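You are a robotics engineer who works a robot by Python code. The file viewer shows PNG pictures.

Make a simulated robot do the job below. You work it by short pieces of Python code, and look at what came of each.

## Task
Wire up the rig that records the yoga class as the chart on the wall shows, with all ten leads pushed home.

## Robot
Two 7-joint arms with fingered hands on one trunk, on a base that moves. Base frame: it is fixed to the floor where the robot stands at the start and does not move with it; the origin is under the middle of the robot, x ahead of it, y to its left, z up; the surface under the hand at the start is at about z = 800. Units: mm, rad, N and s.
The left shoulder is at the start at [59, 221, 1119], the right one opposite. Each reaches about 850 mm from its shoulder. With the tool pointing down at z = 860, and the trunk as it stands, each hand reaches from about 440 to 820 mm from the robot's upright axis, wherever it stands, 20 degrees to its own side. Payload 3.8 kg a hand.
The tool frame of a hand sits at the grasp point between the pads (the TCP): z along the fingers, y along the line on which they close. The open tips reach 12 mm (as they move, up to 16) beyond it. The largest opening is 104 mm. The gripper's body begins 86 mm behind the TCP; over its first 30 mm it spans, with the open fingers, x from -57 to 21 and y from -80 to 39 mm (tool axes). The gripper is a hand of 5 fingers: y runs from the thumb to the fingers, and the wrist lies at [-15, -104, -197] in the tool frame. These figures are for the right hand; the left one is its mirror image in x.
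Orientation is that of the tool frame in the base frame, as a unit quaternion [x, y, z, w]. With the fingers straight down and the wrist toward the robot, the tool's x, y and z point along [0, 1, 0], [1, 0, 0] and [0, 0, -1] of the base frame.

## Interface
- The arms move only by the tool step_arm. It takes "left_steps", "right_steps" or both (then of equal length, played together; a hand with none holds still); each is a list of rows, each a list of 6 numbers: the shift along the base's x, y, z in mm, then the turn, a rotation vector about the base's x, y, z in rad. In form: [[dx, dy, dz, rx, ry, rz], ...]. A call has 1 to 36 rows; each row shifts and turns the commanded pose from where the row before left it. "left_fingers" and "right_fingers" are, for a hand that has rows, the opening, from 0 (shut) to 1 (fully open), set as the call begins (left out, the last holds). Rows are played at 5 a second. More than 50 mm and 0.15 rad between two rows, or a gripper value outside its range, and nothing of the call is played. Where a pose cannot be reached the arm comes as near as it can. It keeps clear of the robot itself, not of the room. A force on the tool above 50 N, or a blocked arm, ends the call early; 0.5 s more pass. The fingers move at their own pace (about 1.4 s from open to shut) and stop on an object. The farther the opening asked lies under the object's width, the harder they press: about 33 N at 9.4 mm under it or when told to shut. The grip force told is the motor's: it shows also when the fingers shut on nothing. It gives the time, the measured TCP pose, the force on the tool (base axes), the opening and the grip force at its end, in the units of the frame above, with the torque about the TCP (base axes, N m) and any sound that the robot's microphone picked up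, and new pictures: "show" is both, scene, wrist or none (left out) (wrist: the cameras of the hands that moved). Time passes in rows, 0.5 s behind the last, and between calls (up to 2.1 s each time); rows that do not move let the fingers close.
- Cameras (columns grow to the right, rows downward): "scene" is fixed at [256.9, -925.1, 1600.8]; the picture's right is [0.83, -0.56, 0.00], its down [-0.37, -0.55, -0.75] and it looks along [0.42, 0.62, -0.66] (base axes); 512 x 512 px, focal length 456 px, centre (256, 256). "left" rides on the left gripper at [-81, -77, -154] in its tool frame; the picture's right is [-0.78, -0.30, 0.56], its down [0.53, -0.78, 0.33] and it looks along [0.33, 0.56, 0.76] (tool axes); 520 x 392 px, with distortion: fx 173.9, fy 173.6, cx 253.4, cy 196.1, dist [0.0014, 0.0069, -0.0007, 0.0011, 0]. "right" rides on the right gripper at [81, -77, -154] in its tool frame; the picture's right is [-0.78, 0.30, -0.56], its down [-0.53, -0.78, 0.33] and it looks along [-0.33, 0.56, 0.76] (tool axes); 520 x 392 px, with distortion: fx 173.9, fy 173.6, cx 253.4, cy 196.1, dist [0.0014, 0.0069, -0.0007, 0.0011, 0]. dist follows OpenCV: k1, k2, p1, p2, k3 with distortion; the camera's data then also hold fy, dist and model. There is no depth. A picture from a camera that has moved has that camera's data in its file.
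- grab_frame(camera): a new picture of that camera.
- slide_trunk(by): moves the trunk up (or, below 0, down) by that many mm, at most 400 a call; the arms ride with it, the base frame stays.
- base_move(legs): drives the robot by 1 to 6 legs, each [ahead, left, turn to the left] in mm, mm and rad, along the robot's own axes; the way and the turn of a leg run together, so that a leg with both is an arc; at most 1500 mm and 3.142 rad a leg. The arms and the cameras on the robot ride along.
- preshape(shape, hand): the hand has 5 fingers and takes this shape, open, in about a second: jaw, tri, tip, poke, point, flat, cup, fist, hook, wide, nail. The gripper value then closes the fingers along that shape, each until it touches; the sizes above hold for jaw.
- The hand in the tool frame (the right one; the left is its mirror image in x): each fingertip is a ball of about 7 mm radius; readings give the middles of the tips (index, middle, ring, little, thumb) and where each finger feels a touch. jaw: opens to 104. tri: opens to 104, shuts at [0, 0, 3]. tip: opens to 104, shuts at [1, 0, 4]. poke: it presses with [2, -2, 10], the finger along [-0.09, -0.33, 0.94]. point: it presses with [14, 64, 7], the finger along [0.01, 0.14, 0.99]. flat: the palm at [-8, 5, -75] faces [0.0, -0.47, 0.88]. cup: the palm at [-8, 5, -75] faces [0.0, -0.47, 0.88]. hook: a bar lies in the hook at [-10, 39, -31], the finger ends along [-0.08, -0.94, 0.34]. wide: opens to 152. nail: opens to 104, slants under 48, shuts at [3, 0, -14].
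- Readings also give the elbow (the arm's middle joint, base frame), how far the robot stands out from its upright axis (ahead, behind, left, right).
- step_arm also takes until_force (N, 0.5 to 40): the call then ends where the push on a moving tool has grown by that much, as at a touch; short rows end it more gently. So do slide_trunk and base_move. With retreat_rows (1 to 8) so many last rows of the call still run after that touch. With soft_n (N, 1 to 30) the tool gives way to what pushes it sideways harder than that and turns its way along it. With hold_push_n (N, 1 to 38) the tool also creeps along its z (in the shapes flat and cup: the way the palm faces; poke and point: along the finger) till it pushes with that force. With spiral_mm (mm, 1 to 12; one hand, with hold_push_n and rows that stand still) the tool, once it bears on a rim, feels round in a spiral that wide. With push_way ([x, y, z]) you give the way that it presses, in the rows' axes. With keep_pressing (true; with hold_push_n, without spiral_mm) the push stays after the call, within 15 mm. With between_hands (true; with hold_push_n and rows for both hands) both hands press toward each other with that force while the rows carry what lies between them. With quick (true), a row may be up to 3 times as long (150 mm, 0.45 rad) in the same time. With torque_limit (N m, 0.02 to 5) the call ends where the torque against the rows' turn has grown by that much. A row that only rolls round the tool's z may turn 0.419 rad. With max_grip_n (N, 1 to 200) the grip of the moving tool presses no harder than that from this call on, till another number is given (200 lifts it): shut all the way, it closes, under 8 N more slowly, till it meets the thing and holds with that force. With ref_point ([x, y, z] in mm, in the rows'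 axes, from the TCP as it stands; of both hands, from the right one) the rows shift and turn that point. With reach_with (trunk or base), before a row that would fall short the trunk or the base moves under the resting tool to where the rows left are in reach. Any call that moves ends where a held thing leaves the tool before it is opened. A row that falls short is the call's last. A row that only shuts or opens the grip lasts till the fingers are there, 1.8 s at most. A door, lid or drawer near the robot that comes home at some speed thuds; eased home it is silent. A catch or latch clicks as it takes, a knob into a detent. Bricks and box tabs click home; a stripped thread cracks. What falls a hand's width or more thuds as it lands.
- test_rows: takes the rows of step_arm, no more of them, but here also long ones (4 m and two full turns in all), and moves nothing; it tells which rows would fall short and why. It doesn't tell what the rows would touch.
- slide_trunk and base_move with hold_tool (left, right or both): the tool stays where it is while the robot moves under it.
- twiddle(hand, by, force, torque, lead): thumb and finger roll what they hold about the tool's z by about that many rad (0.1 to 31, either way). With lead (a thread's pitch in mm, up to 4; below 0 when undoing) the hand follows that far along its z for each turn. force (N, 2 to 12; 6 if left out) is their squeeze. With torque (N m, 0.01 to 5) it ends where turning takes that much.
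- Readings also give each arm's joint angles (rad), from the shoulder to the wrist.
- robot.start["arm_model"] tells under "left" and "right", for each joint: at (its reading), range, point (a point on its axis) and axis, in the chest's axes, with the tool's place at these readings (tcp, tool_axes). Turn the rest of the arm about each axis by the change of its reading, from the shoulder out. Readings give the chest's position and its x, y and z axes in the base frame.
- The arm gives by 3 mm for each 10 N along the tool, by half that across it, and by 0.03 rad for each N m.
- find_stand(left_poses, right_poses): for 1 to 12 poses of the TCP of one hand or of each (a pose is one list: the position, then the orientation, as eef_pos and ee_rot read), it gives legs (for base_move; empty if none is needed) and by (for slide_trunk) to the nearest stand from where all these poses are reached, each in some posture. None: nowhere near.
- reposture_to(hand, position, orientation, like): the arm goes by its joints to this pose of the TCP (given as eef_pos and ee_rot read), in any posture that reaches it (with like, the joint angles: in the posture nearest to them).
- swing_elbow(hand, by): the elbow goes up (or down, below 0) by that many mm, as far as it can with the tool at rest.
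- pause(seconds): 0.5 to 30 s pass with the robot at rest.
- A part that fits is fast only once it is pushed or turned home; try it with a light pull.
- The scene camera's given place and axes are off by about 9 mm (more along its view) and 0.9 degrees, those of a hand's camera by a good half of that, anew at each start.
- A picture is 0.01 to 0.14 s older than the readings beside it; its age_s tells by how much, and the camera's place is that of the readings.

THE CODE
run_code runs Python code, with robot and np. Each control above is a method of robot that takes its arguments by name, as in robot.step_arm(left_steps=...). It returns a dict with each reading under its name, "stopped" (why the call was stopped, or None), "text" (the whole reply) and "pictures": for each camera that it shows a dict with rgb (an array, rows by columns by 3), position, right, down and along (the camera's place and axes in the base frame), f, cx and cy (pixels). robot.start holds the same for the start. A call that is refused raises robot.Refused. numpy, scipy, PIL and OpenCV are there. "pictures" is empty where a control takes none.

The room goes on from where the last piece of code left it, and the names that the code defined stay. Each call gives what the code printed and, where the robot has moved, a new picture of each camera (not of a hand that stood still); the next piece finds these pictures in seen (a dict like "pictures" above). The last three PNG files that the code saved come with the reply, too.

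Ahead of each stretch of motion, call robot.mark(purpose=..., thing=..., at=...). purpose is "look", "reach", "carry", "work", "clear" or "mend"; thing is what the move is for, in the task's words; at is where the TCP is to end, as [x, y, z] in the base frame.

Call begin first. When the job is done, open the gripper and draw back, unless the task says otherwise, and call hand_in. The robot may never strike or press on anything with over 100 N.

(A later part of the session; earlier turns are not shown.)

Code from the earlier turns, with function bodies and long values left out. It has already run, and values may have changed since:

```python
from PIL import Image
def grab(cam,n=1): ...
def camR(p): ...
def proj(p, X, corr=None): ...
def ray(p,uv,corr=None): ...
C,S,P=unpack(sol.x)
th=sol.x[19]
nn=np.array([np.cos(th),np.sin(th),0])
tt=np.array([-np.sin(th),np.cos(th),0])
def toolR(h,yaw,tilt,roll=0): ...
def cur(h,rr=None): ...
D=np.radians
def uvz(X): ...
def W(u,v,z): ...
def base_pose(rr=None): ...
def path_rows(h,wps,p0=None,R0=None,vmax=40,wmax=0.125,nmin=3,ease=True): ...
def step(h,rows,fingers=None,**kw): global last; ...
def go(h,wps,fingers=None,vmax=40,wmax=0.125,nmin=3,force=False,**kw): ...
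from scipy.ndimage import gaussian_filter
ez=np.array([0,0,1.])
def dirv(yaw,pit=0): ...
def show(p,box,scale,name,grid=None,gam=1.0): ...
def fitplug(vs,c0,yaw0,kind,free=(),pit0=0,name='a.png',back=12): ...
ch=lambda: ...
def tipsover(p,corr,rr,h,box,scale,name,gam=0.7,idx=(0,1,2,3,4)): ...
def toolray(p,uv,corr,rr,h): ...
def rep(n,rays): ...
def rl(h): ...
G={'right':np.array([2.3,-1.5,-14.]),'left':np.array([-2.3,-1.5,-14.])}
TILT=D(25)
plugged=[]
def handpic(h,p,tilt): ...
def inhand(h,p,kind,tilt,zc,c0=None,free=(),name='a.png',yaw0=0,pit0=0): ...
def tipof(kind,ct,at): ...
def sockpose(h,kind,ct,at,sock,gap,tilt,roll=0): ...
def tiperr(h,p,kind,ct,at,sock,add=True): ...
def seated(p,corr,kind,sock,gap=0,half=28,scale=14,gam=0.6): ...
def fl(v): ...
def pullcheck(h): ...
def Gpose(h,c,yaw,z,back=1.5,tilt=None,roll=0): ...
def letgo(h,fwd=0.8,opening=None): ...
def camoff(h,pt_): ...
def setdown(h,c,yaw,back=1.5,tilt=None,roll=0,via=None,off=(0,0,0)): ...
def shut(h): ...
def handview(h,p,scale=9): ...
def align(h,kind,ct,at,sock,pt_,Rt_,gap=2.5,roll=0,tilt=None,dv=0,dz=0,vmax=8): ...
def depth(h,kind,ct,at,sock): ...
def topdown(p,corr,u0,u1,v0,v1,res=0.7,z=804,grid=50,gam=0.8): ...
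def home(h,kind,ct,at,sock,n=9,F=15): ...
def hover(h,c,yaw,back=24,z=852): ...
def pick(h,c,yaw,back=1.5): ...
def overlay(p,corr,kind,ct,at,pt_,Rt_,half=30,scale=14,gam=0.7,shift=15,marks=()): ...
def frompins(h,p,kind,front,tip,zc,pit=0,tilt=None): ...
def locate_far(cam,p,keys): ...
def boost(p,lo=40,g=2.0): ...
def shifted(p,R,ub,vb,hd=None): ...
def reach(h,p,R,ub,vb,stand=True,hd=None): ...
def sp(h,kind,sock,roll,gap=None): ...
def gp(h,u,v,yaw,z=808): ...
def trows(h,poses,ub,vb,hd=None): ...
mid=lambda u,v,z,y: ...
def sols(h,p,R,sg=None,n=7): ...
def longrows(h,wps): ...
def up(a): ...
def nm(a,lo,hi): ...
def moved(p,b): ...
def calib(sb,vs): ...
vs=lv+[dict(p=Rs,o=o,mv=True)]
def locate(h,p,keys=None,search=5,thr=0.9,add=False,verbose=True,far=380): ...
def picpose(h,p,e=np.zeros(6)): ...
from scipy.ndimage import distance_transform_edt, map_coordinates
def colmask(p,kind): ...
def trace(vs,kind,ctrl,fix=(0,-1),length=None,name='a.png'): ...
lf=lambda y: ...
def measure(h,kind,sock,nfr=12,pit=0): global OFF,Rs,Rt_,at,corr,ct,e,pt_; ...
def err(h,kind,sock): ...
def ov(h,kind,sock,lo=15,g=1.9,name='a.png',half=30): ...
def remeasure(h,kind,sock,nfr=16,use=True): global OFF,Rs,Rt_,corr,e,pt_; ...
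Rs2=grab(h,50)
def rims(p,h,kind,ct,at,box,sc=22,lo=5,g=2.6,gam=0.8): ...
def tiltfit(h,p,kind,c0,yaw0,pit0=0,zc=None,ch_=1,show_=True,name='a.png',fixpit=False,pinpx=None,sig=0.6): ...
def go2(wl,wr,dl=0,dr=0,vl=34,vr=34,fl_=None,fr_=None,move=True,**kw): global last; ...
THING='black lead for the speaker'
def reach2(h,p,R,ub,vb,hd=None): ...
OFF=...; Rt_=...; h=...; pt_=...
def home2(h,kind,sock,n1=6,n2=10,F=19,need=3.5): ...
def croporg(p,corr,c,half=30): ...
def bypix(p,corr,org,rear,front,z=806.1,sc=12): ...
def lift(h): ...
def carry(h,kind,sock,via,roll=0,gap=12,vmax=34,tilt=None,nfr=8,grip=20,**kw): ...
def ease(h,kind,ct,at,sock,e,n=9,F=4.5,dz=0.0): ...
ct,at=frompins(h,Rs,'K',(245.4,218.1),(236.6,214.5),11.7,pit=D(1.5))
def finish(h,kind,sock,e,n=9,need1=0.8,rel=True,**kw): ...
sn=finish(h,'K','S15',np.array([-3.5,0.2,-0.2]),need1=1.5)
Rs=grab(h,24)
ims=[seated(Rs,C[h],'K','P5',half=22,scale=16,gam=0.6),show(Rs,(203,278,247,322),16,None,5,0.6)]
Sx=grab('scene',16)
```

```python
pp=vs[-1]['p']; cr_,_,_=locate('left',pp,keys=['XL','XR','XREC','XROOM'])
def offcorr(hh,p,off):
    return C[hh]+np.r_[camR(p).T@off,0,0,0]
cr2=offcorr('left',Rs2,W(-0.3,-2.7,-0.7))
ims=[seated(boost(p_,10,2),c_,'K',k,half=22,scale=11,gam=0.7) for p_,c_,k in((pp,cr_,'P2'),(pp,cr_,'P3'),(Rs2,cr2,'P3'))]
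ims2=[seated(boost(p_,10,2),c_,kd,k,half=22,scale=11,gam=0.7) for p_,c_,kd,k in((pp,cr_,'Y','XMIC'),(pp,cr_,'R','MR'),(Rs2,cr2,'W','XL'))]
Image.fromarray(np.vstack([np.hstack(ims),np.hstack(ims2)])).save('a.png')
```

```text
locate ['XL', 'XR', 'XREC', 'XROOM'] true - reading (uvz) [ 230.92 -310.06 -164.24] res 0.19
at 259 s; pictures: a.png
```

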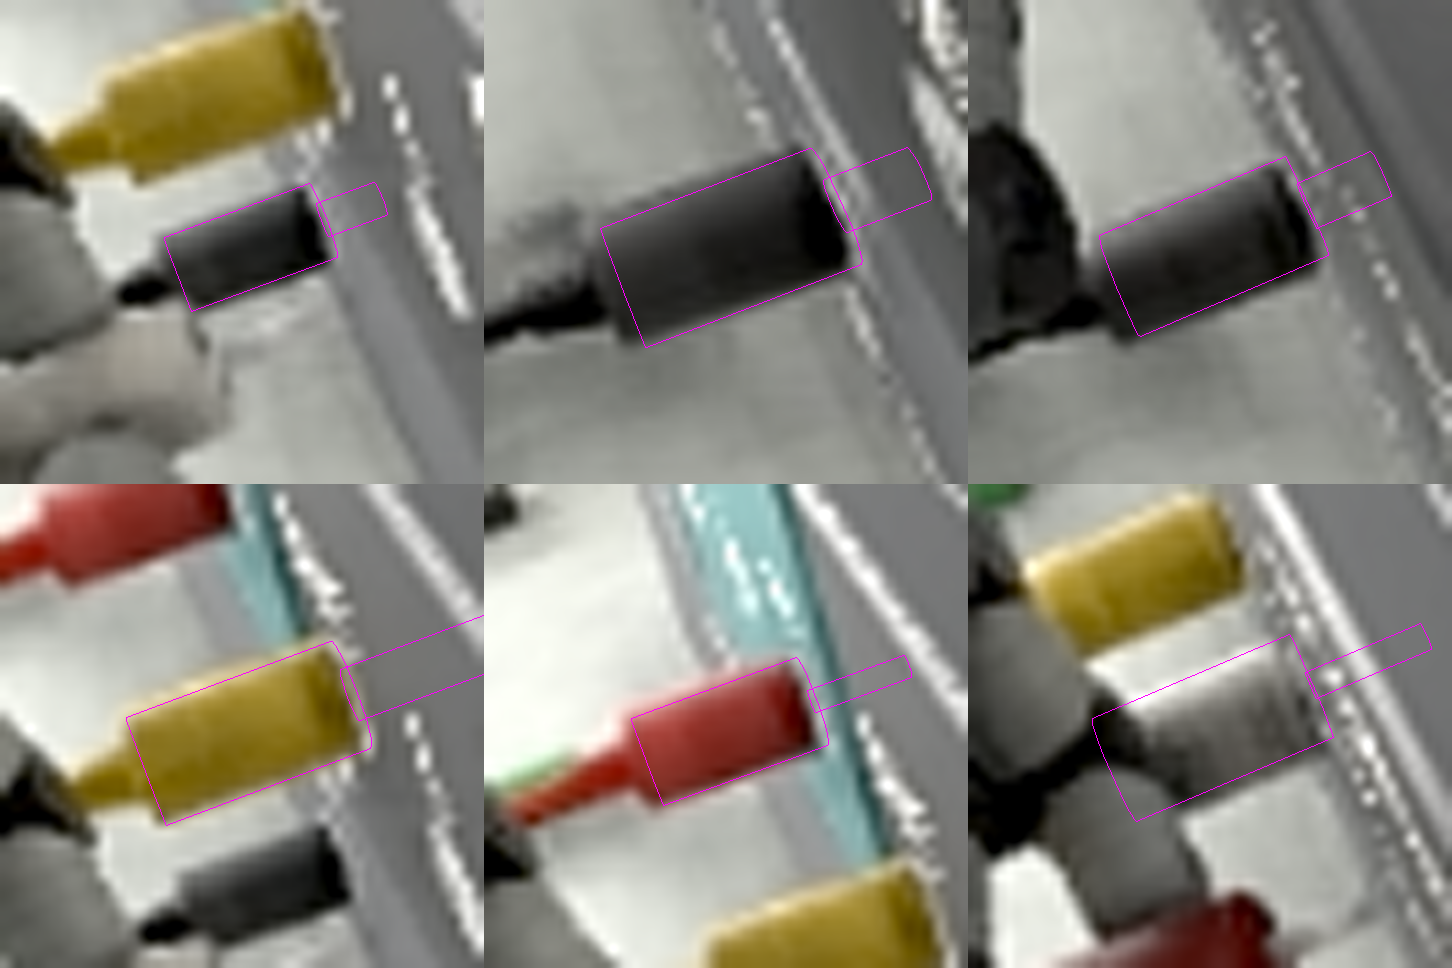

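```python
p0,R0=cur(h); R5=toolR(h,th,TILT,D(-10)); p5=W(777.3,-679.7,822.8)
robot.mark(purpose='work',thing=THING,at=fl(p5))
go(h,[(p0-nn*16+ez*16,R0),(p0-nn*30+ez*22+tt*35,toolR(h,th,TILT,0)),(p5-nn*24+ez*62+tt*6,toolR(h,th,TILT,D(-7))),(p5-nn*16+ez*24,R5)],vmax=22)
Rs=grab(h,20); corr,_,_=locate(h,Rs)
Image.fromarray(np.hstack([seated(Rs,corr,'K',k,half=22,scale=16,gam=0.6) for k in('P5','S15')])).save('a.png')
```

```text
9 every row is in reach
t 261.8 stopped None
right [ 847.8 -563.9  847.5] uvz [ 759.74 -677.89  847.5 ] F [0.8, -0.3, 0.1] T [0.0, 0.01, -0.03] gap 25.9 grip 0.0 q [1.33, 0.431, -1.201, 1.087, 0.248, -1.682, 2.238] elbow [469.8, -643.5, 1012.0]
  > right joints allow a turn about the tool's z of: [0.698, -2.094]
locate ['CIN'] true - reading (uvz) [-0.73 -0.24 -0.89] res 0.01
at 262 s; pictures: scene, right, a.png
```

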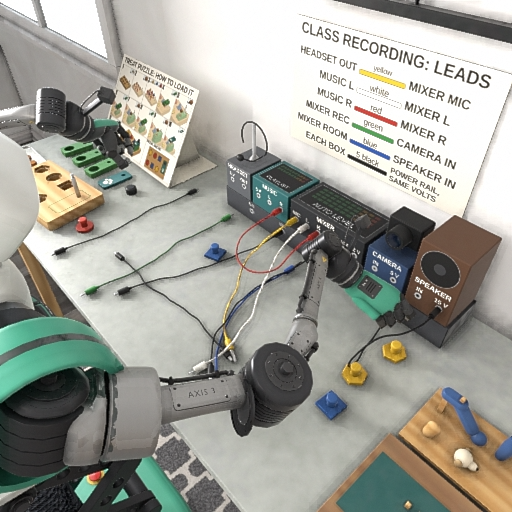

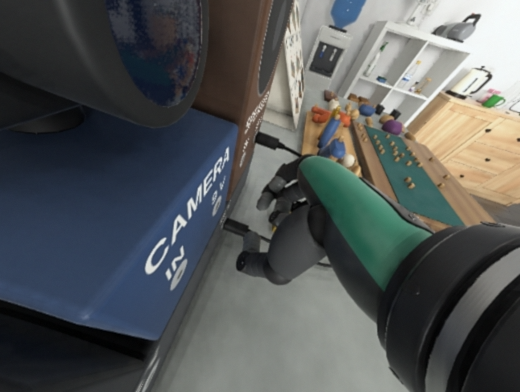

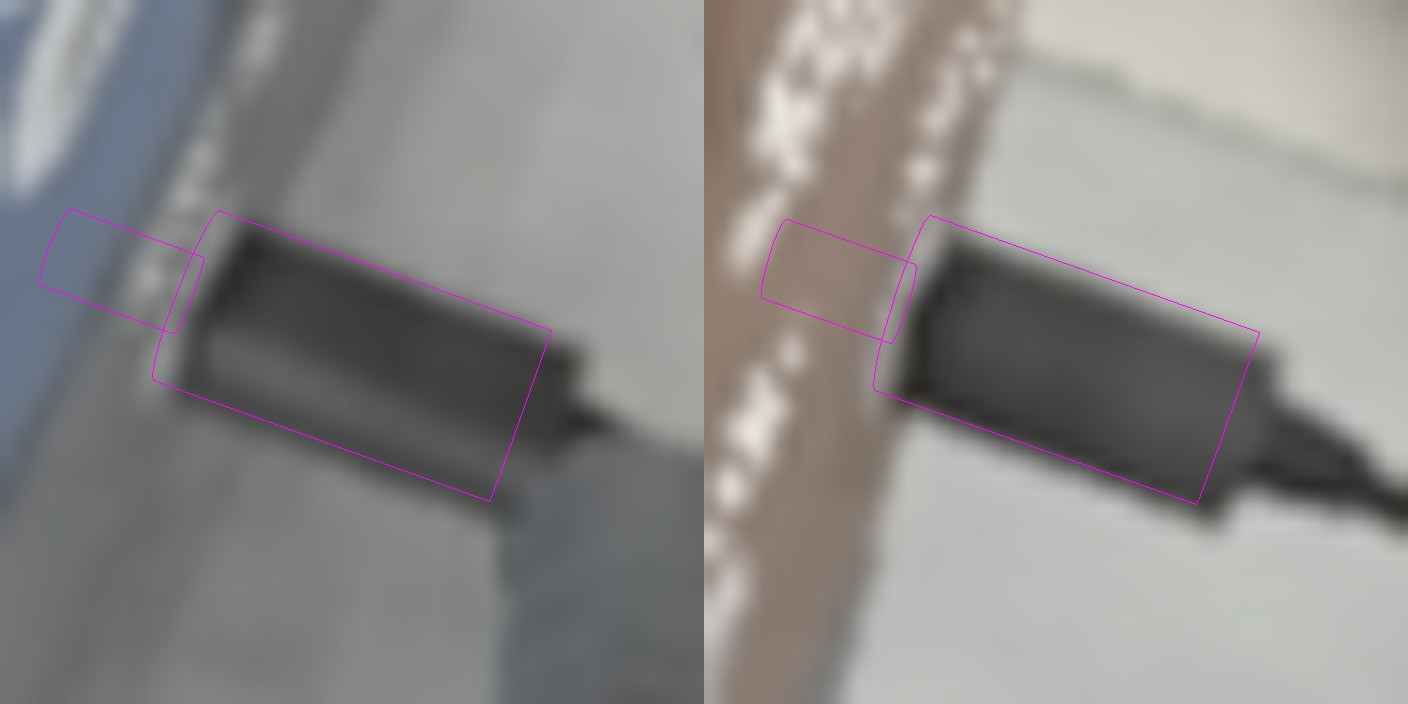

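```python
def profile(p,corr,kind,sock,offs=(4.3,5.0),s0=-4,s1=32):
    c,_=ray(p,(100,100),corr); d=S[sock]-nn*12-c; d-=nn*(d@nn); d/=np.linalg.norm(d); w=np.cross(nn,d); ss=np.arange(s0,s1,0.25); out=[]
    g=p['rgb'].mean(2).astype(np.float32)
    for sg in(1,-1):
        pr=[]
        for o in offs:
            X=S[sock]-np.outer(ss,nn)+w*o*sg; q=proj(p,X,corr)-0.5; pr.append(map_coordinates(g,[q[:,1],q[:,0]],order=3))
        pr=np.mean(pr,0); gr=np.gradient(gaussian_filter(pr,2))
        m=(ss>20); k=np.clip(gr[m],0,None)**3; r=(ss[m]@k)/k.sum(); m2=(ss>-1)&(ss<5); k=np.clip(-gr[m2],0,None)**3; f=(ss[m2]@k)/k.sum()
        out.append((round(f,1),round(r,1)))
    print(sock,out)
for k in('P5','S15'): profile(Rs,corr,'K',k)
```

```text
P5 [(np.float64(1.0), np.float64(26.2)), (np.float64(1.4), np.float64(27.1))]
S15 [(np.float64(1.0), np.float64(26.6)), (np.float64(1.3), np.float64(26.4))]
at 262 s; pictures: none, as the robot has not moved
```

```python
THING='blue lead'
cB=W(395,-535,806.6); yB=th+D(227)
pH,RH=hover(h,cB,yB,22,855)
p0,R0=cur(h)
wps=[(p0-nn*35+ez*55+tt*15,toolR(h,th,TILT,D(-4))),(W(610,-610,965),toolR(h,th+D(55),TILT)),(W(500,-570,950),toolR(h,th+D(130),TILT)),(W(430,-530,905),toolR(h,th+D(200),TILT)),(pH,RH)]
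rows=path_rows(h,wps,vmax=36,wmax=0.143); print(len(rows))
pG,RG=Gpose(h,cB,yB,808)
nxt=[(pG,RG),(pG+ez*20,RG),(W(350,-680,835),RG),(W(335,-850,870),RG),(W(370,-830,1000),toolR(h,th+D(195),TILT)),(W(430,-750,1110),toolR(h,th+D(140),TILT)),(W(540,-700,1090),toolR(h,th+D(80),TILT)),(W(650,-700,985),toolR(h,th+D(20),TILT,D(-8))),sp(h,'B','SIN',-16,14),sp(h,'B','SIN',-16)]
print(robot.test_rows(right_steps=longrows(h,wps+nxt))['text'])
robot.mark(purpose='reach',thing=THING,at=fl(pG))
```

```text
32
right hand would fall short: row 10, 11 (row 10: joint 3, 6 at its end (1 is at the shoulder); short by 119.0 mm and 0.489 rad; another posture of the arm reaches the last pose; with reach_with the robot looks for a place from which the rows are in reach)
right fingertips at the last pose, as now bent (base frame): [[870.0, -610.0, 907.0], [842.0, -583.0, 924.0], [824.0, -583.0, 924.0], [810.0, -584.0, 925.0], [864.0, -571.0, 896.0]]
at 262 s; pictures: scene
```

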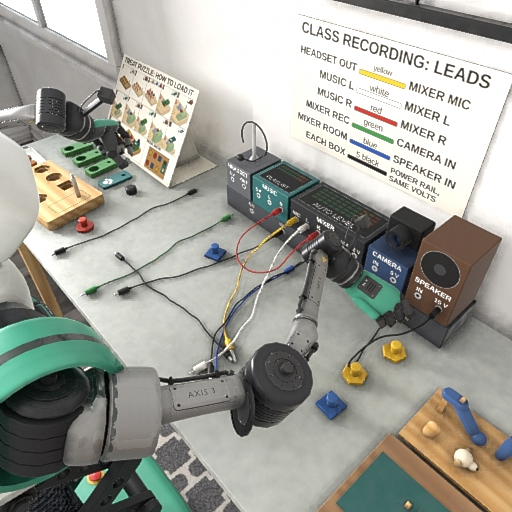

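```python
def TR(y,roll=0,tilt=None): return toolR(h,th+D(y),TILT if tilt is None else D(tilt),D(roll))
for alt in range(3):
    via=[[(W(352,-680,835),TR(227)),(W(365,-850,880),TR(222)),(W(440,-945,950),TR(190)),(W(550,-900,1030),TR(130)),(W(620,-810,1040),TR(70)),(W(665,-720,985),TR(15,-8))],
         [(W(352,-680,835),TR(227)),(W(365,-850,880),TR(222)),(W(450,-950,940),TR(185)),(W(570,-890,1010),TR(120)),(W(630,-800,1020),TR(60)),(W(670,-720,975),TR(15,-8))],
         [(W(352,-680,835),TR(227)),(W(365,-850,880),TR(222)),(W(440,-945,950),TR(190,0,35)),(W(550,-900,1040),TR(130,-10,35)),(W(620,-810,1050),TR(70,-15,35)),(W(665,-720,985),TR(15,-14,30))]][alt]
    print(robot.test_rows(right_steps=longrows(h,wps+[(pG,RG),(pG+ez*20,RG)]+via+[sp(h,'B','SIN',-16,14),sp(h,'B','SIN',-16)]))['text'].split('\n')[0])
```

```text
right hand would fall short: row 10, 11 (row 10: joint 3, 6 at its end (1 is at the shoulder); short by 34.0 mm and 0.14 rad; another posture of the arm reaches the last pose; with reach_with the robot looks for a place from which the rows are in reach)
right hand would fall short: row 10, 11 (row 10: joint 3, 6 at its end (1 is at the shoulder); short by 28.0 mm and 0.122 rad; another posture of the arm reaches the last pose; with reach_with the robot looks for a place from which the rows are in reach)
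right hand would fall short: row 10, 11, 12 (row 10: joint 3, 6 at its end (1 is at the shoulder); short by 66.0 mm and 0.262 rad; another posture of the arm reaches the last pose; with reach_with the robot looks for a place from which the rows are in reach)
at 262 s; pictures: scene
```

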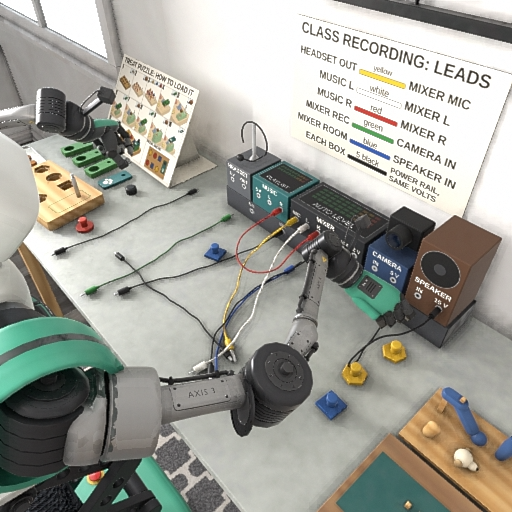

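```python
alts=[[(W(352,-680,835),TR(227)),(W(365,-850,880),TR(218,8,18)),(W(440,-945,950),TR(175,20,10)),(W(550,-900,1030),TR(115,15,10)),(W(620,-810,1040),TR(60,5,18)),(W(665,-720,985),TR(15,-8))],
      [(W(352,-680,835),TR(222)),(W(365,-850,880),TR(195,5,20)),(W(440,-945,950),TR(140,10,15)),(W(550,-900,1030),TR(85,8,18)),(W(620,-810,1040),TR(40,0,22)),(W(665,-720,985),TR(8,-8))]]
for via in alts:
    print(robot.test_rows(right_steps=longrows(h,wps+[(pG,RG),(pG+ez*20,RG)]+via+[sp(h,'B','SIN',-16,14),sp(h,'B','SIN',-16)]))['text'].split('\n')[0])
    for p_,R_ in via: print(reach2(h,p_,R_,*uvz(np.r_[base_pose()[0],0])[:2],base_pose()[1]),end=' | ')
    print()
```

```text
every row is in reach
 224  0.36 |  184  0.15 |   98  0.41 |   70  0.48 |  163  0.74 |  202  0.48 | 
every row is in reach
 222  0.38 |  158  0.19 |   81  0.41 |  113  0.60 |  204  0.65 |  189  0.42 |
at 262 s; pictures: scene
```

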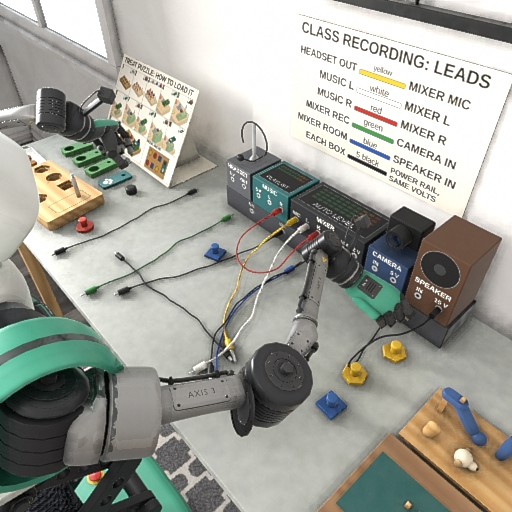

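```python
robot.mark(purpose='reach',thing=THING,at=fl(pG))
if go(h,wps,vmax=36,wmax=0.143):
    Rs=grab(h,8); c1,y1,_,_=fitplug([(Rs,C[h])],cB,yB,'B',back=-3); y1%=2*np.pi
    Image.fromarray(topdown(Rs,C[h],320,520,-420,-620,res=0.22,z=806,grid=20)).save('b.png')
    Sx=grab('scene',10); Image.fromarray(topdown(Sx,C['scene'],290,820,-150,-800,res=0.7)).save('c.png')
```

```text
32 every row is in reach
t 268.7 stopped None
right [ 475.1 -459.6  839.9] uvz [ 405.49 -522.04  839.9 ] F [-0.3, -0.1, 0.7] T [-0.01, 0.01, 0.0] gap 25.9 grip 0.1 q [1.278, 0.7, -1.292, 1.709, 1.95, -1.834, -1.176] elbow [446.4, -720.8, 1014.0]
  > right joints allow a turn about the tool's z of: [4.189, -1.92]
plug B uvz [ 387.65 -540.21  806.6 ] yaw rel 233.2 pit 0.0 {'L': 25.0, 'D': 13.2, 'pl': 30.0, 'pd': 6.3} rms 0.21
at 269 s; pictures: scene, right, a.png, b.png, c.png
```

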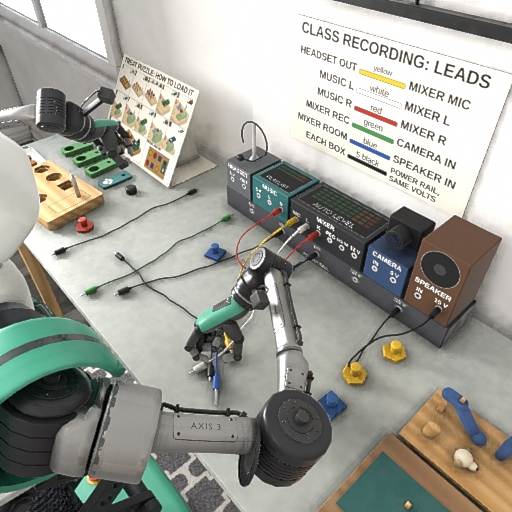

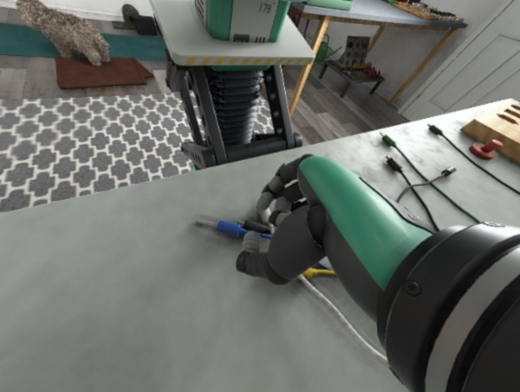

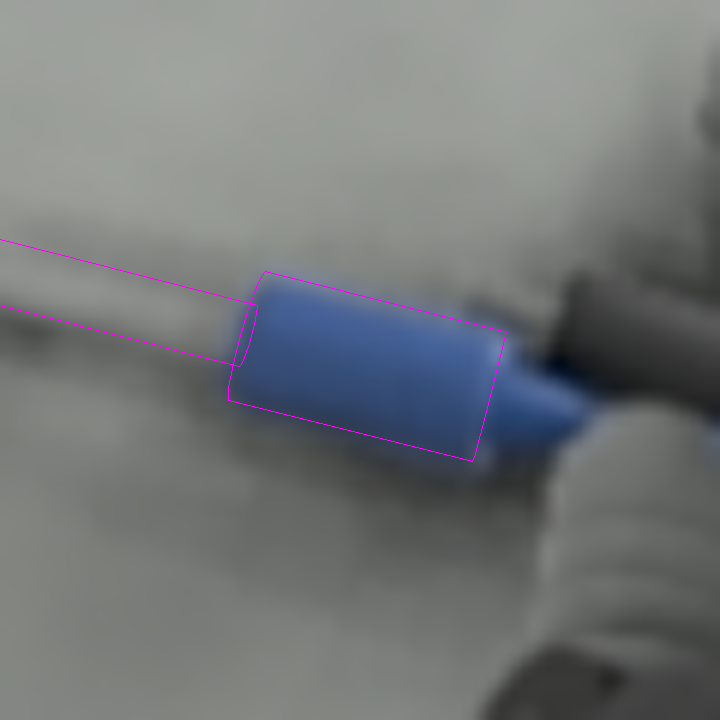

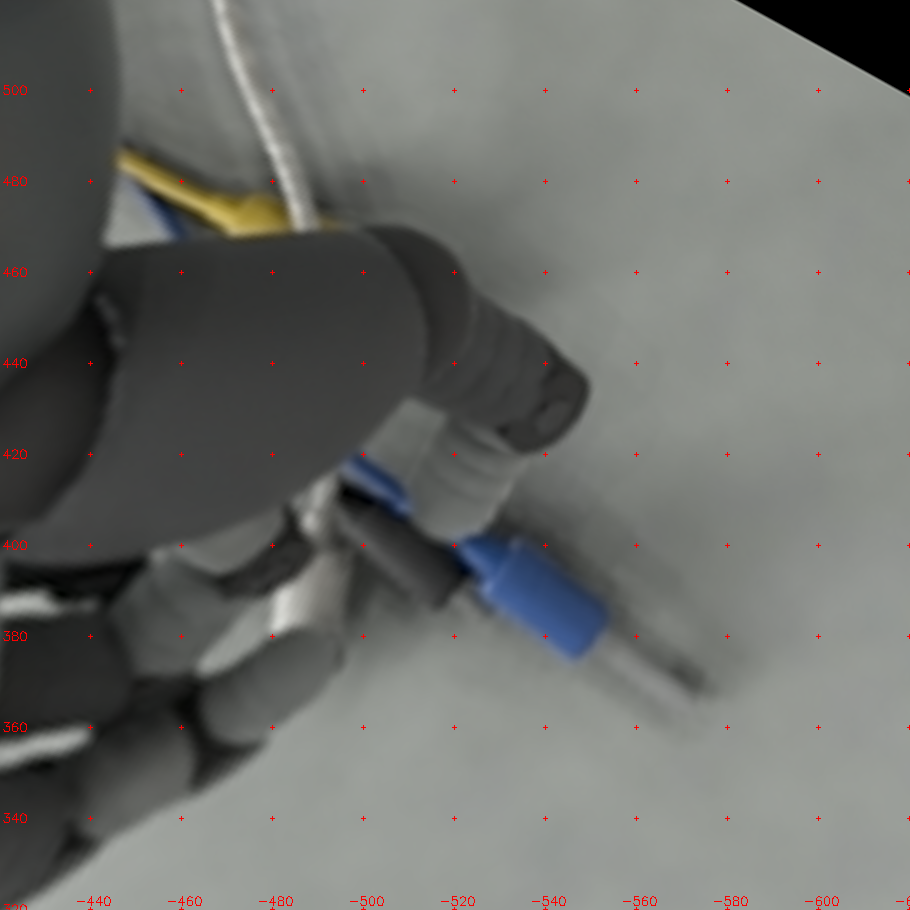

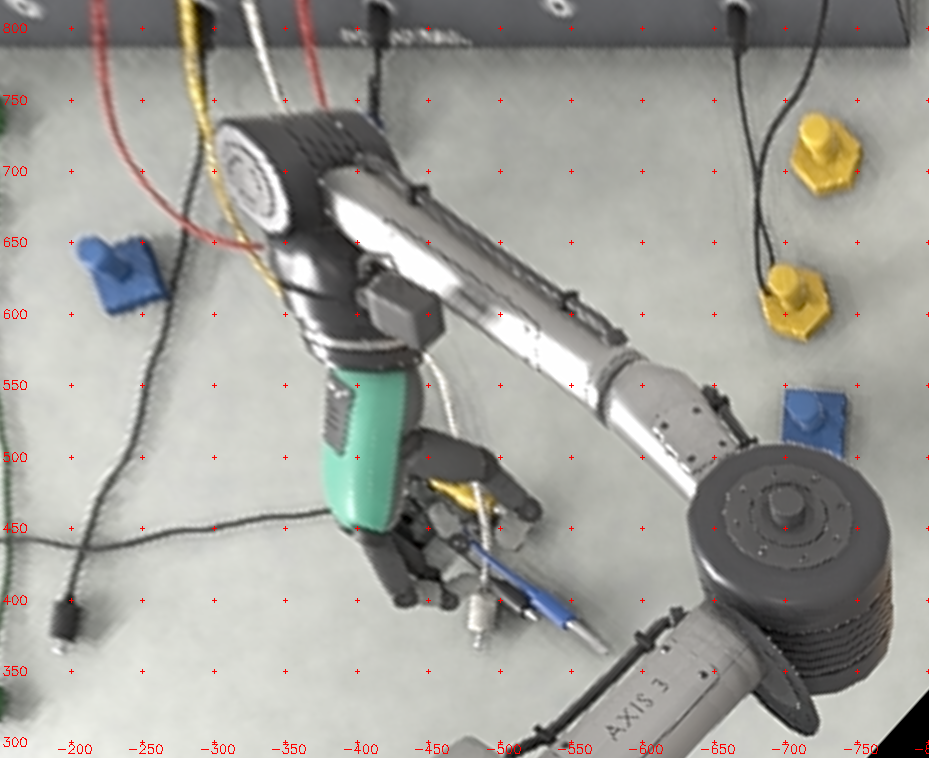

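```python
ok=pick(h,c1,y1,back=0.8); print(ok)
Rp=grab(h,6); Image.fromarray(handview(h,Rp)).save('a.png')
```

```text
5 every row is in reach
t 270.3 stopped None
right [ 458.4 -481.4  799.4] uvz [ 385.88 -541.27  799.4 ] F [-0.6, -1.1, 8.4] T [0.38, -0.01, 0.02] gap 25.9 grip 0.0 q [1.206, 0.744, -1.333, 1.763, 1.852, -1.82, -1.297] elbow [434.1, -733.9, 999.5]
  > right joints allow a turn about the tool's z of: [3.84, -1.92]
t 271.9 stopped None
right [ 457.9 -482.1  800.8] uvz [ 385.29 -541.89  800.8 ] F [0.5, -1.4, 3.4] T [0.17, 0.0, -0.03] gap 25.9 grip 0.0 q [1.208, 0.742, -1.333, 1.765, 1.852, -1.824, -1.29] elbow [434.1, -733.9, 999.5]
  > right joints allow a turn about the tool's z of: [3.84, -1.92]
['mean force: [0.4, -0.9, 4.3]', 'fingertips: [[2.0, 19.6, -13.7], [-9.4, -3.3, -47.0], [-24.6, -6.7, -55.3], [-36.6, -8.5, -62.5], [1.2, -19.9, -14.7]]', 'touch: [-, -, [-35.9, 26.4, -28.6], -, -]']
G [ 388.7  -539.74  814.48]
NOT DOWN 814.4848441186535
False
at 272 s; pictures: scene, right, a.png
```

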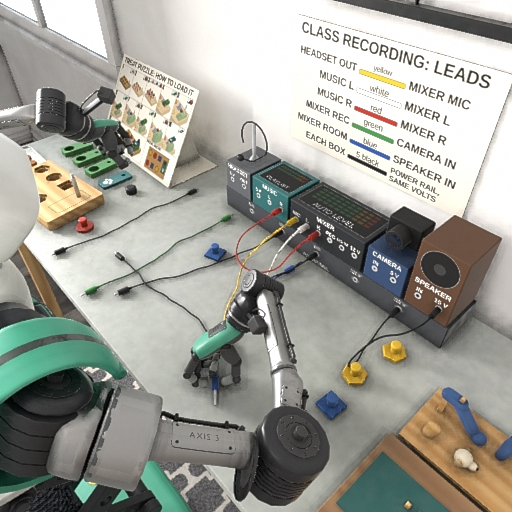

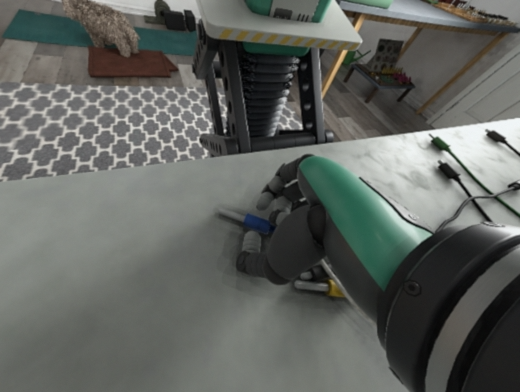

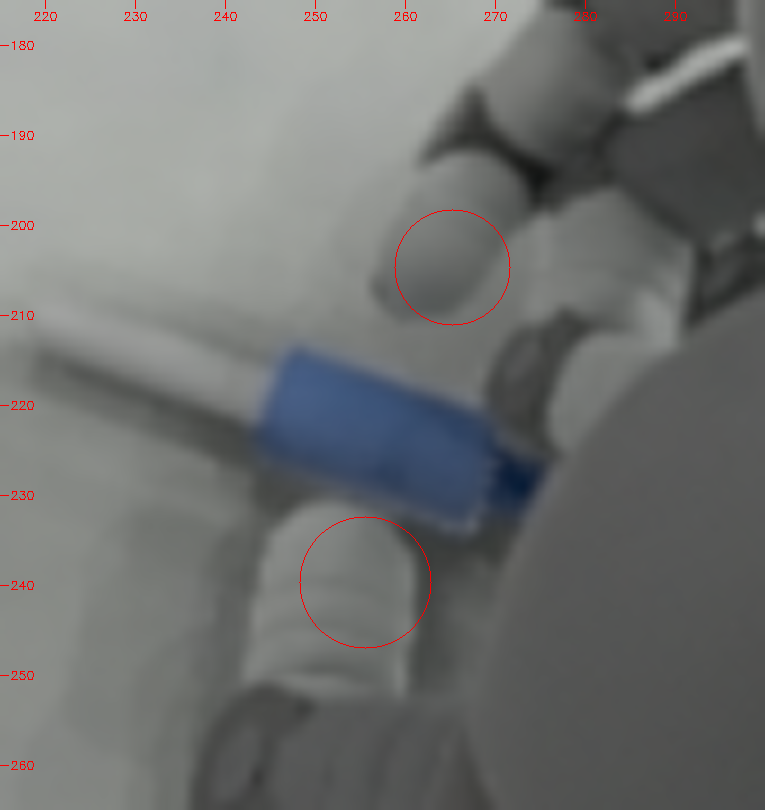

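```python
pB,RB=Gpose(h,c1,y1,810.5,0.8,tilt=D(13))
robot.mark(purpose='reach',thing=THING,at=fl(pB-ez*3))
go(h,[(pB,RB)],vmax=15,wmax=0.09)
step(h,[[0]*6]*5,hold_push_n=3,push_way=[0,0,-1]); rl(h); p0,R0=cur(h); gz=(p0+R0@G[h])[2]; print('G',uvz(p0+R0@G[h]))
if gz<809.3: shut(h)
Rp=grab(h,6); Image.fromarray(handview(h,Rp)).save('a.png')
```

```text
5 every row is in reach
t 273.4 stopped None
right [ 458.6 -479.6  795.6] uvz [ 386.33 -539.52  795.6 ] F [0.5, 0.0, -0.6] T [-0.04, 0.02, 0.01] gap 25.9 grip 0.0 q [1.155, 0.857, -1.271, 1.881, 1.826, -1.691, -1.414] elbow [413.2, -760.6, 1000.4]
  > right joints allow a turn about the tool's z of: [1.745, -2.094]
t 274.9 stopped None
right [ 458.7 -479.   794.1] uvz [ 386.52 -538.94  794.1 ] F [-0.5, -0.7, 3.2] T [0.06, 0.0, 0.01] gap 25.9 grip 0.0 q [1.152, 0.852, -1.274, 1.876, 1.82, -1.688, -1.415] elbow [411.9, -760.0, 1002.2]
  > right joints allow a turn about the tool's z of: [1.745, -2.094]
['mean force: [0.09, -0.03, 1.6]', 'fingertips: [[2.0, 19.6, -13.7], [-8.5, -3.8, -46.8], [-24.6, -6.7, -55.3], [-36.6, -8.5, -62.5], [1.2, -19.9, -14.7]]', 'touch: [-, [-7.7, 0.3, -23.7], [-35.6, 26.3, -29.4], -, [-2.1, -23.3, -7.6]]']
G [ 388.3  -539.08  808.25]
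t 276.7 stopped None
right [ 458.9 -479.   793.7] uvz [ 386.71 -538.96  793.7 ] F [2.2, 0.0, 2.2] T [0.04, -0.01, -0.01] gap 9.0 grip 5.0 q [1.152, 0.852, -1.274, 1.876, 1.82, -1.688, -1.417] elbow [411.9, -760.0, 1002.2]
  > right joints allow a turn about the tool's z of: [1.745, -2.094]
['mean force: [0.29, -0.02, 3.03]', 'fingertips: [[4.4, 6.7, -13.8], [-9.0, -4.2, -49.1], [-25.3, -6.8, -57.9], [-36.0, -7.7, -64.0], [3.2, -16.5, -15.7]]', 'touch: [[2.6, 3.8, -13.0], -, -, -, [1.1, -11.0, -14.5]]']
G [ 388.5  -539.11  807.85]
at 277 s; pictures: scene, right, a.png
```

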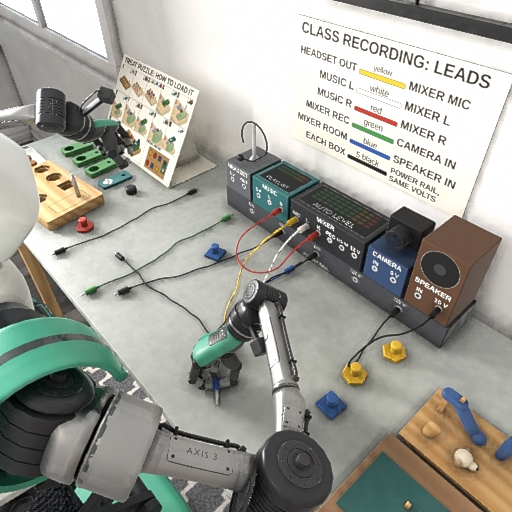

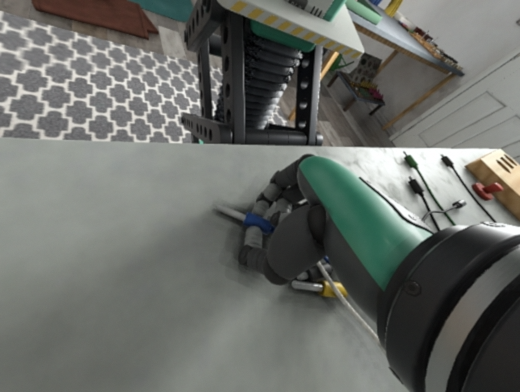

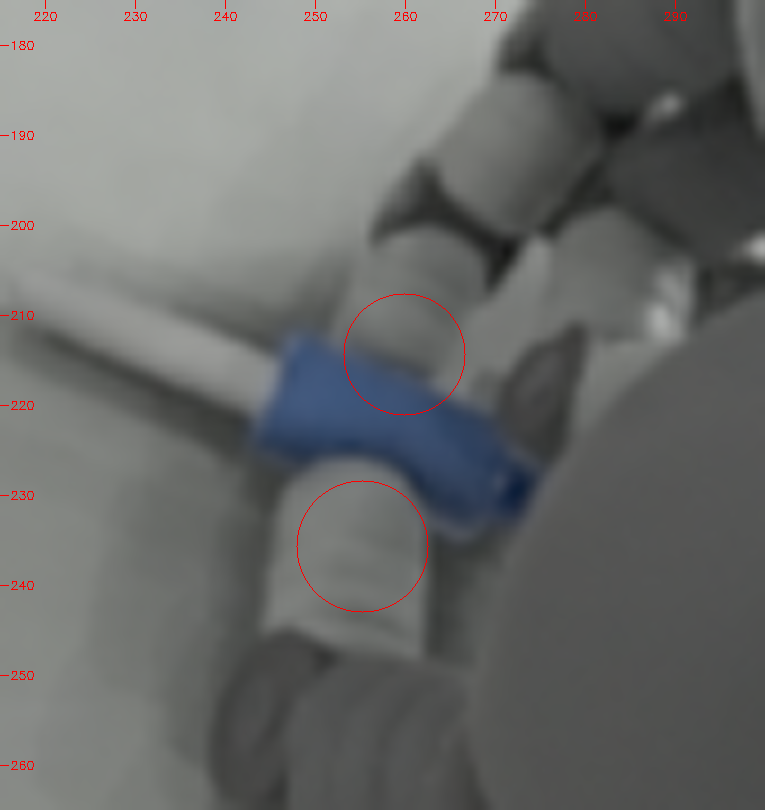

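```python
robot.mark(purpose='carry',thing=THING,at=fl(sp(h,'B','SIN',-16,14)[0]))
p0,R0=cur(h)
cB2=W(352,-602,806.6)
go(h,[(p0+ez*7+dirv(y1)*6,R0),Gpose(h,(c1+cB2)/2,y1,817,0.8,tilt=D(16)),Gpose(h,cB2,y1,809.5,0.8,tilt=D(25))],vmax=20,wmax=0.08,fingers=0.0,max_grip_n=8)
step(h,[[0]*6]*4,hold_push_n=3,push_way=[0,0,-1]); rl(h); p0,R0=cur(h); print('G',uvz(p0+R0@G[h]))
Rp=grab(h,8); Image.fromarray(handview(h,Rp)).save('a.png')
ctB,atB=inhand(h,Rp,'B',TILT,806.6-p0[2],name='b.png')
```

```text
6 every row is in reach
t 278.7 stopped None
right [ 430.1 -549.9  793.4] uvz [ 348.2  -605.09  793.4 ] F [0.6, -0.2, -0.2] T [0.03, 0.01, -0.01] gap 7.9 grip 3.4 q [1.127, 0.97, -1.304, 1.927, 1.838, -1.82, -1.368] elbow [394.7, -786.8, 1010.4]
  > right joints allow a turn about the tool's z of: [1.571, -1.92]
t 280.4 stopped None
right [ 430.5 -548.1  794.4] uvz [ 348.85 -603.36  794.4 ] F [1.3, -1.8, 5.2] T [0.08, 0.02, 0.0] gap 6.5 grip 8.1 q [1.127, 0.967, -1.304, 1.923, 1.836, -1.82, -1.37] elbow [395.2, -784.4, 1011.6]
  > right joints allow a turn about the tool's z of: [1.571, -1.92]
['mean force: [0.37, -0.13, 2.33]', 'fingertips: [[4.5, 6.9, -12.6], [-9.4, -1.9, -56.7], [-24.4, -5.4, -65.2], [-37.1, -5.7, -68.7], [3.5, -14.4, -14.7]]', 'touch: [[1.9, 4.8, -12.1], -, -, -, [2.5, -11.0, -14.5]]']
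G [ 352.4  -601.18  808.04]
in hand (level frame) [-2.28  1.09 12.2 ] rel G [ 1.55 -0.41 -1.46] yaw -1.5 rms 0.25
at 281 s; pictures: scene, right, a.png, b.png
```

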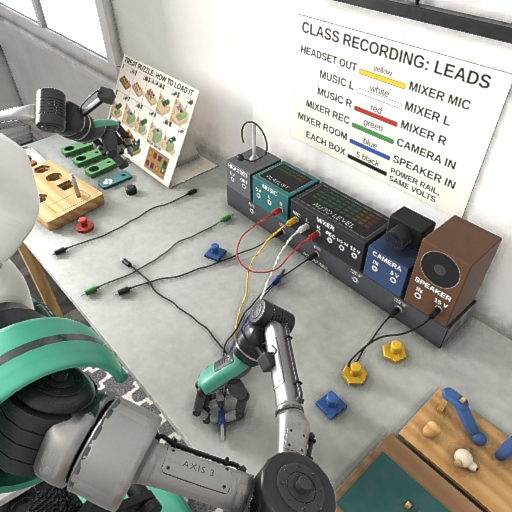

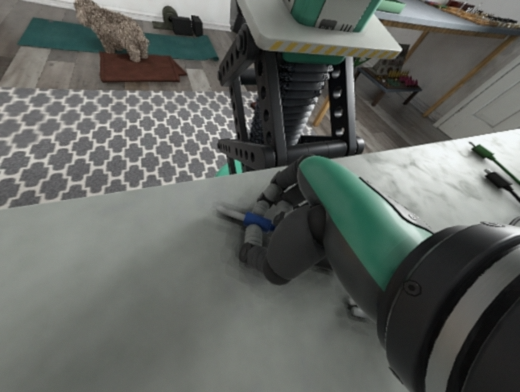

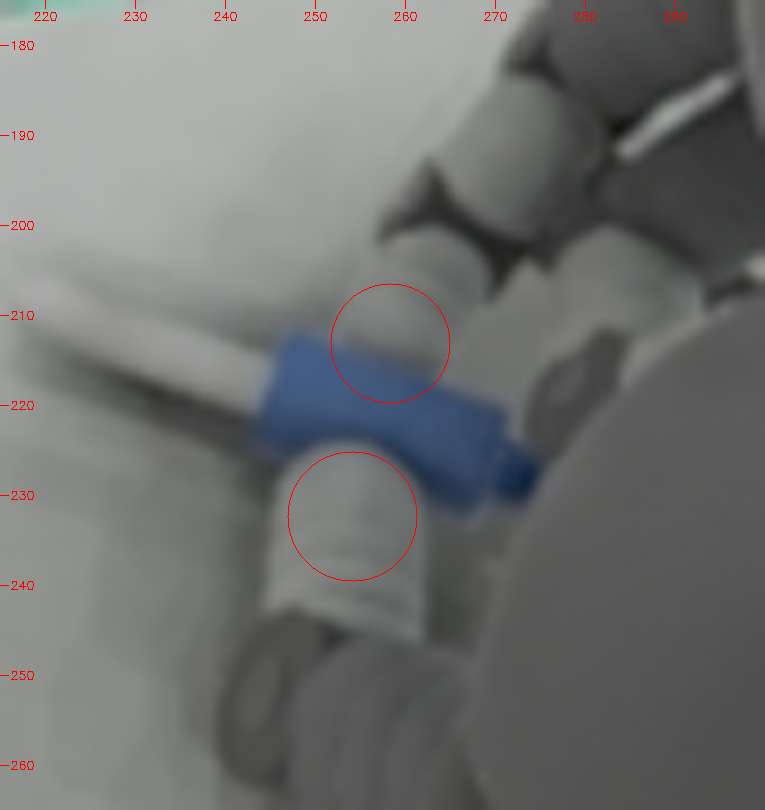

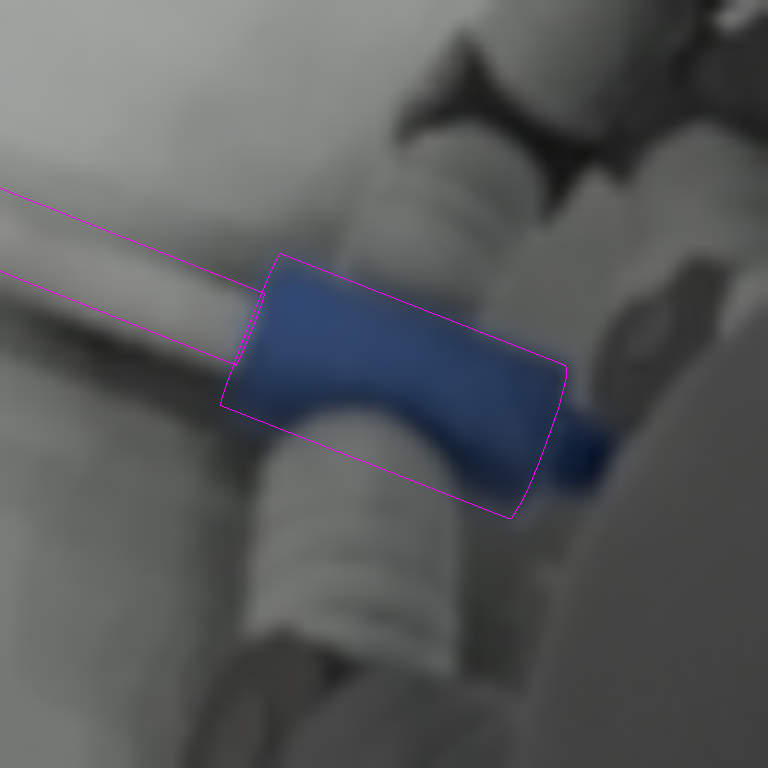

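```python
p0,R0=cur(h)
w1=[(p0+ez*12-tt*10,R0),(W(345,-720,845),TR(230,3,24)),(W(362,-860,885),TR(218,12,20))]
w2=[(W(440,-945,950),TR(175,22,16)),(W(550,-900,1030),TR(115,16,15)),(W(620,-810,1040),TR(60,5,20)),(W(665,-720,985),TR(15,-8))]
print(robot.test_rows(right_steps=longrows(h,w1+w2+[sp(h,'B','SIN',-16,14)]))['text'].split('\n')[0])
go(h,w1,vmax=22,fingers=0.0,max_grip_n=20); rl(h)
Sx=grab('scene',10); Image.fromarray(topdown(Sx,C['scene'],290,820,-100,-850,res=0.7)).save('c.png')
```

```text
every row is in reach
15 every row is in reach
t 284.2 stopped None
right [ 479.  -800.6  882.8] uvz [ 361.23 -860.18  882.8 ] F [0.4, 0.6, -0.5] T [-0.01, -0.03, 0.02] gap 5.1 grip 9.7 q [1.148, 1.607, -1.096, 1.82, 1.85, -1.89, -1.829] elbow [269.3, -876.4, 1115.6]
  > right joints allow a turn about the tool's z of: [2.269, -0.175]
['fingertips: [[4.8, 8.2, -11.9], [-8.2, -1.8, -59.5], [-25.5, -4.2, -66.1], [-37.3, -5.5, -71.0], [3.6, -14.4, -15.4]]', 'touch: [[5.3, 3.9, -13.7], -, -, -, [3.9, -8.5, -13.9]]']
at 285 s; pictures: scene, right, c.png
```

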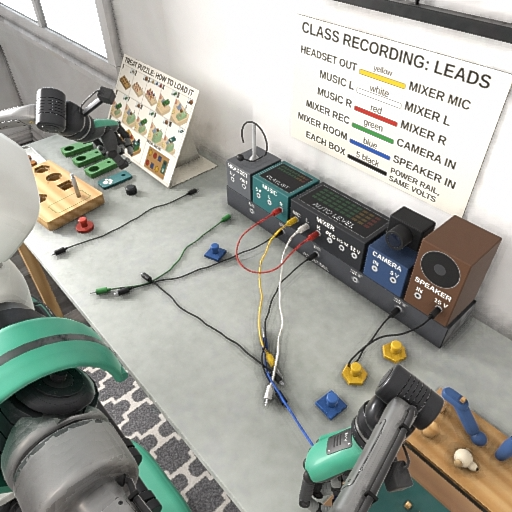

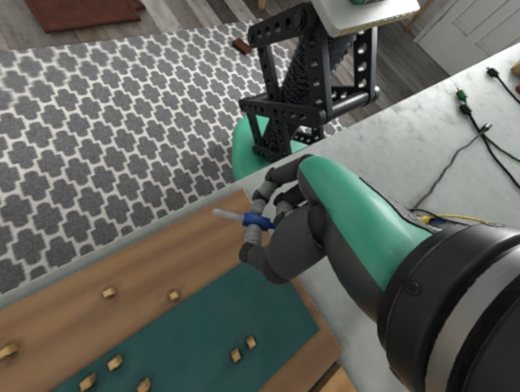

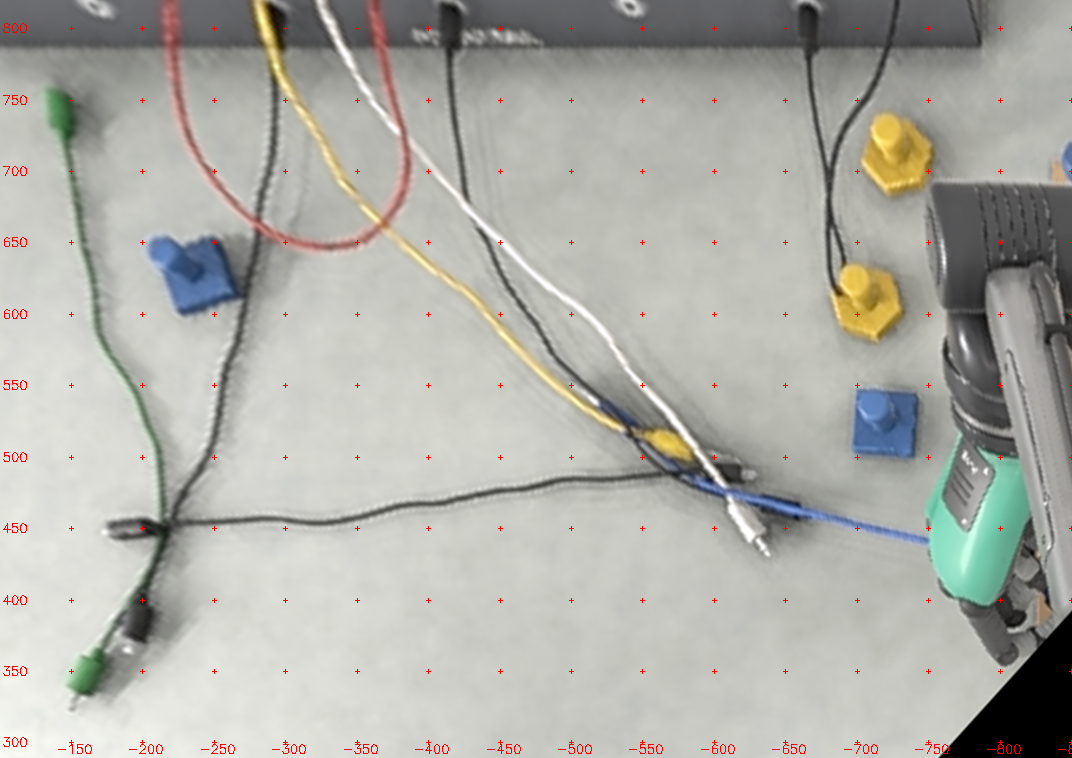

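```python
Sx=grab('scene',24); show(Sx,(240,325,310,420),11,'a.png',10,0.9)
Lx=grab('left',16); Image.fromarray(topdown(Lx,C['left'],310,520,-110,-300,res=0.25,grid=20,gam=0.7)).save('b.png')
```

```text
at 285 s; pictures: a.png, b.png
```

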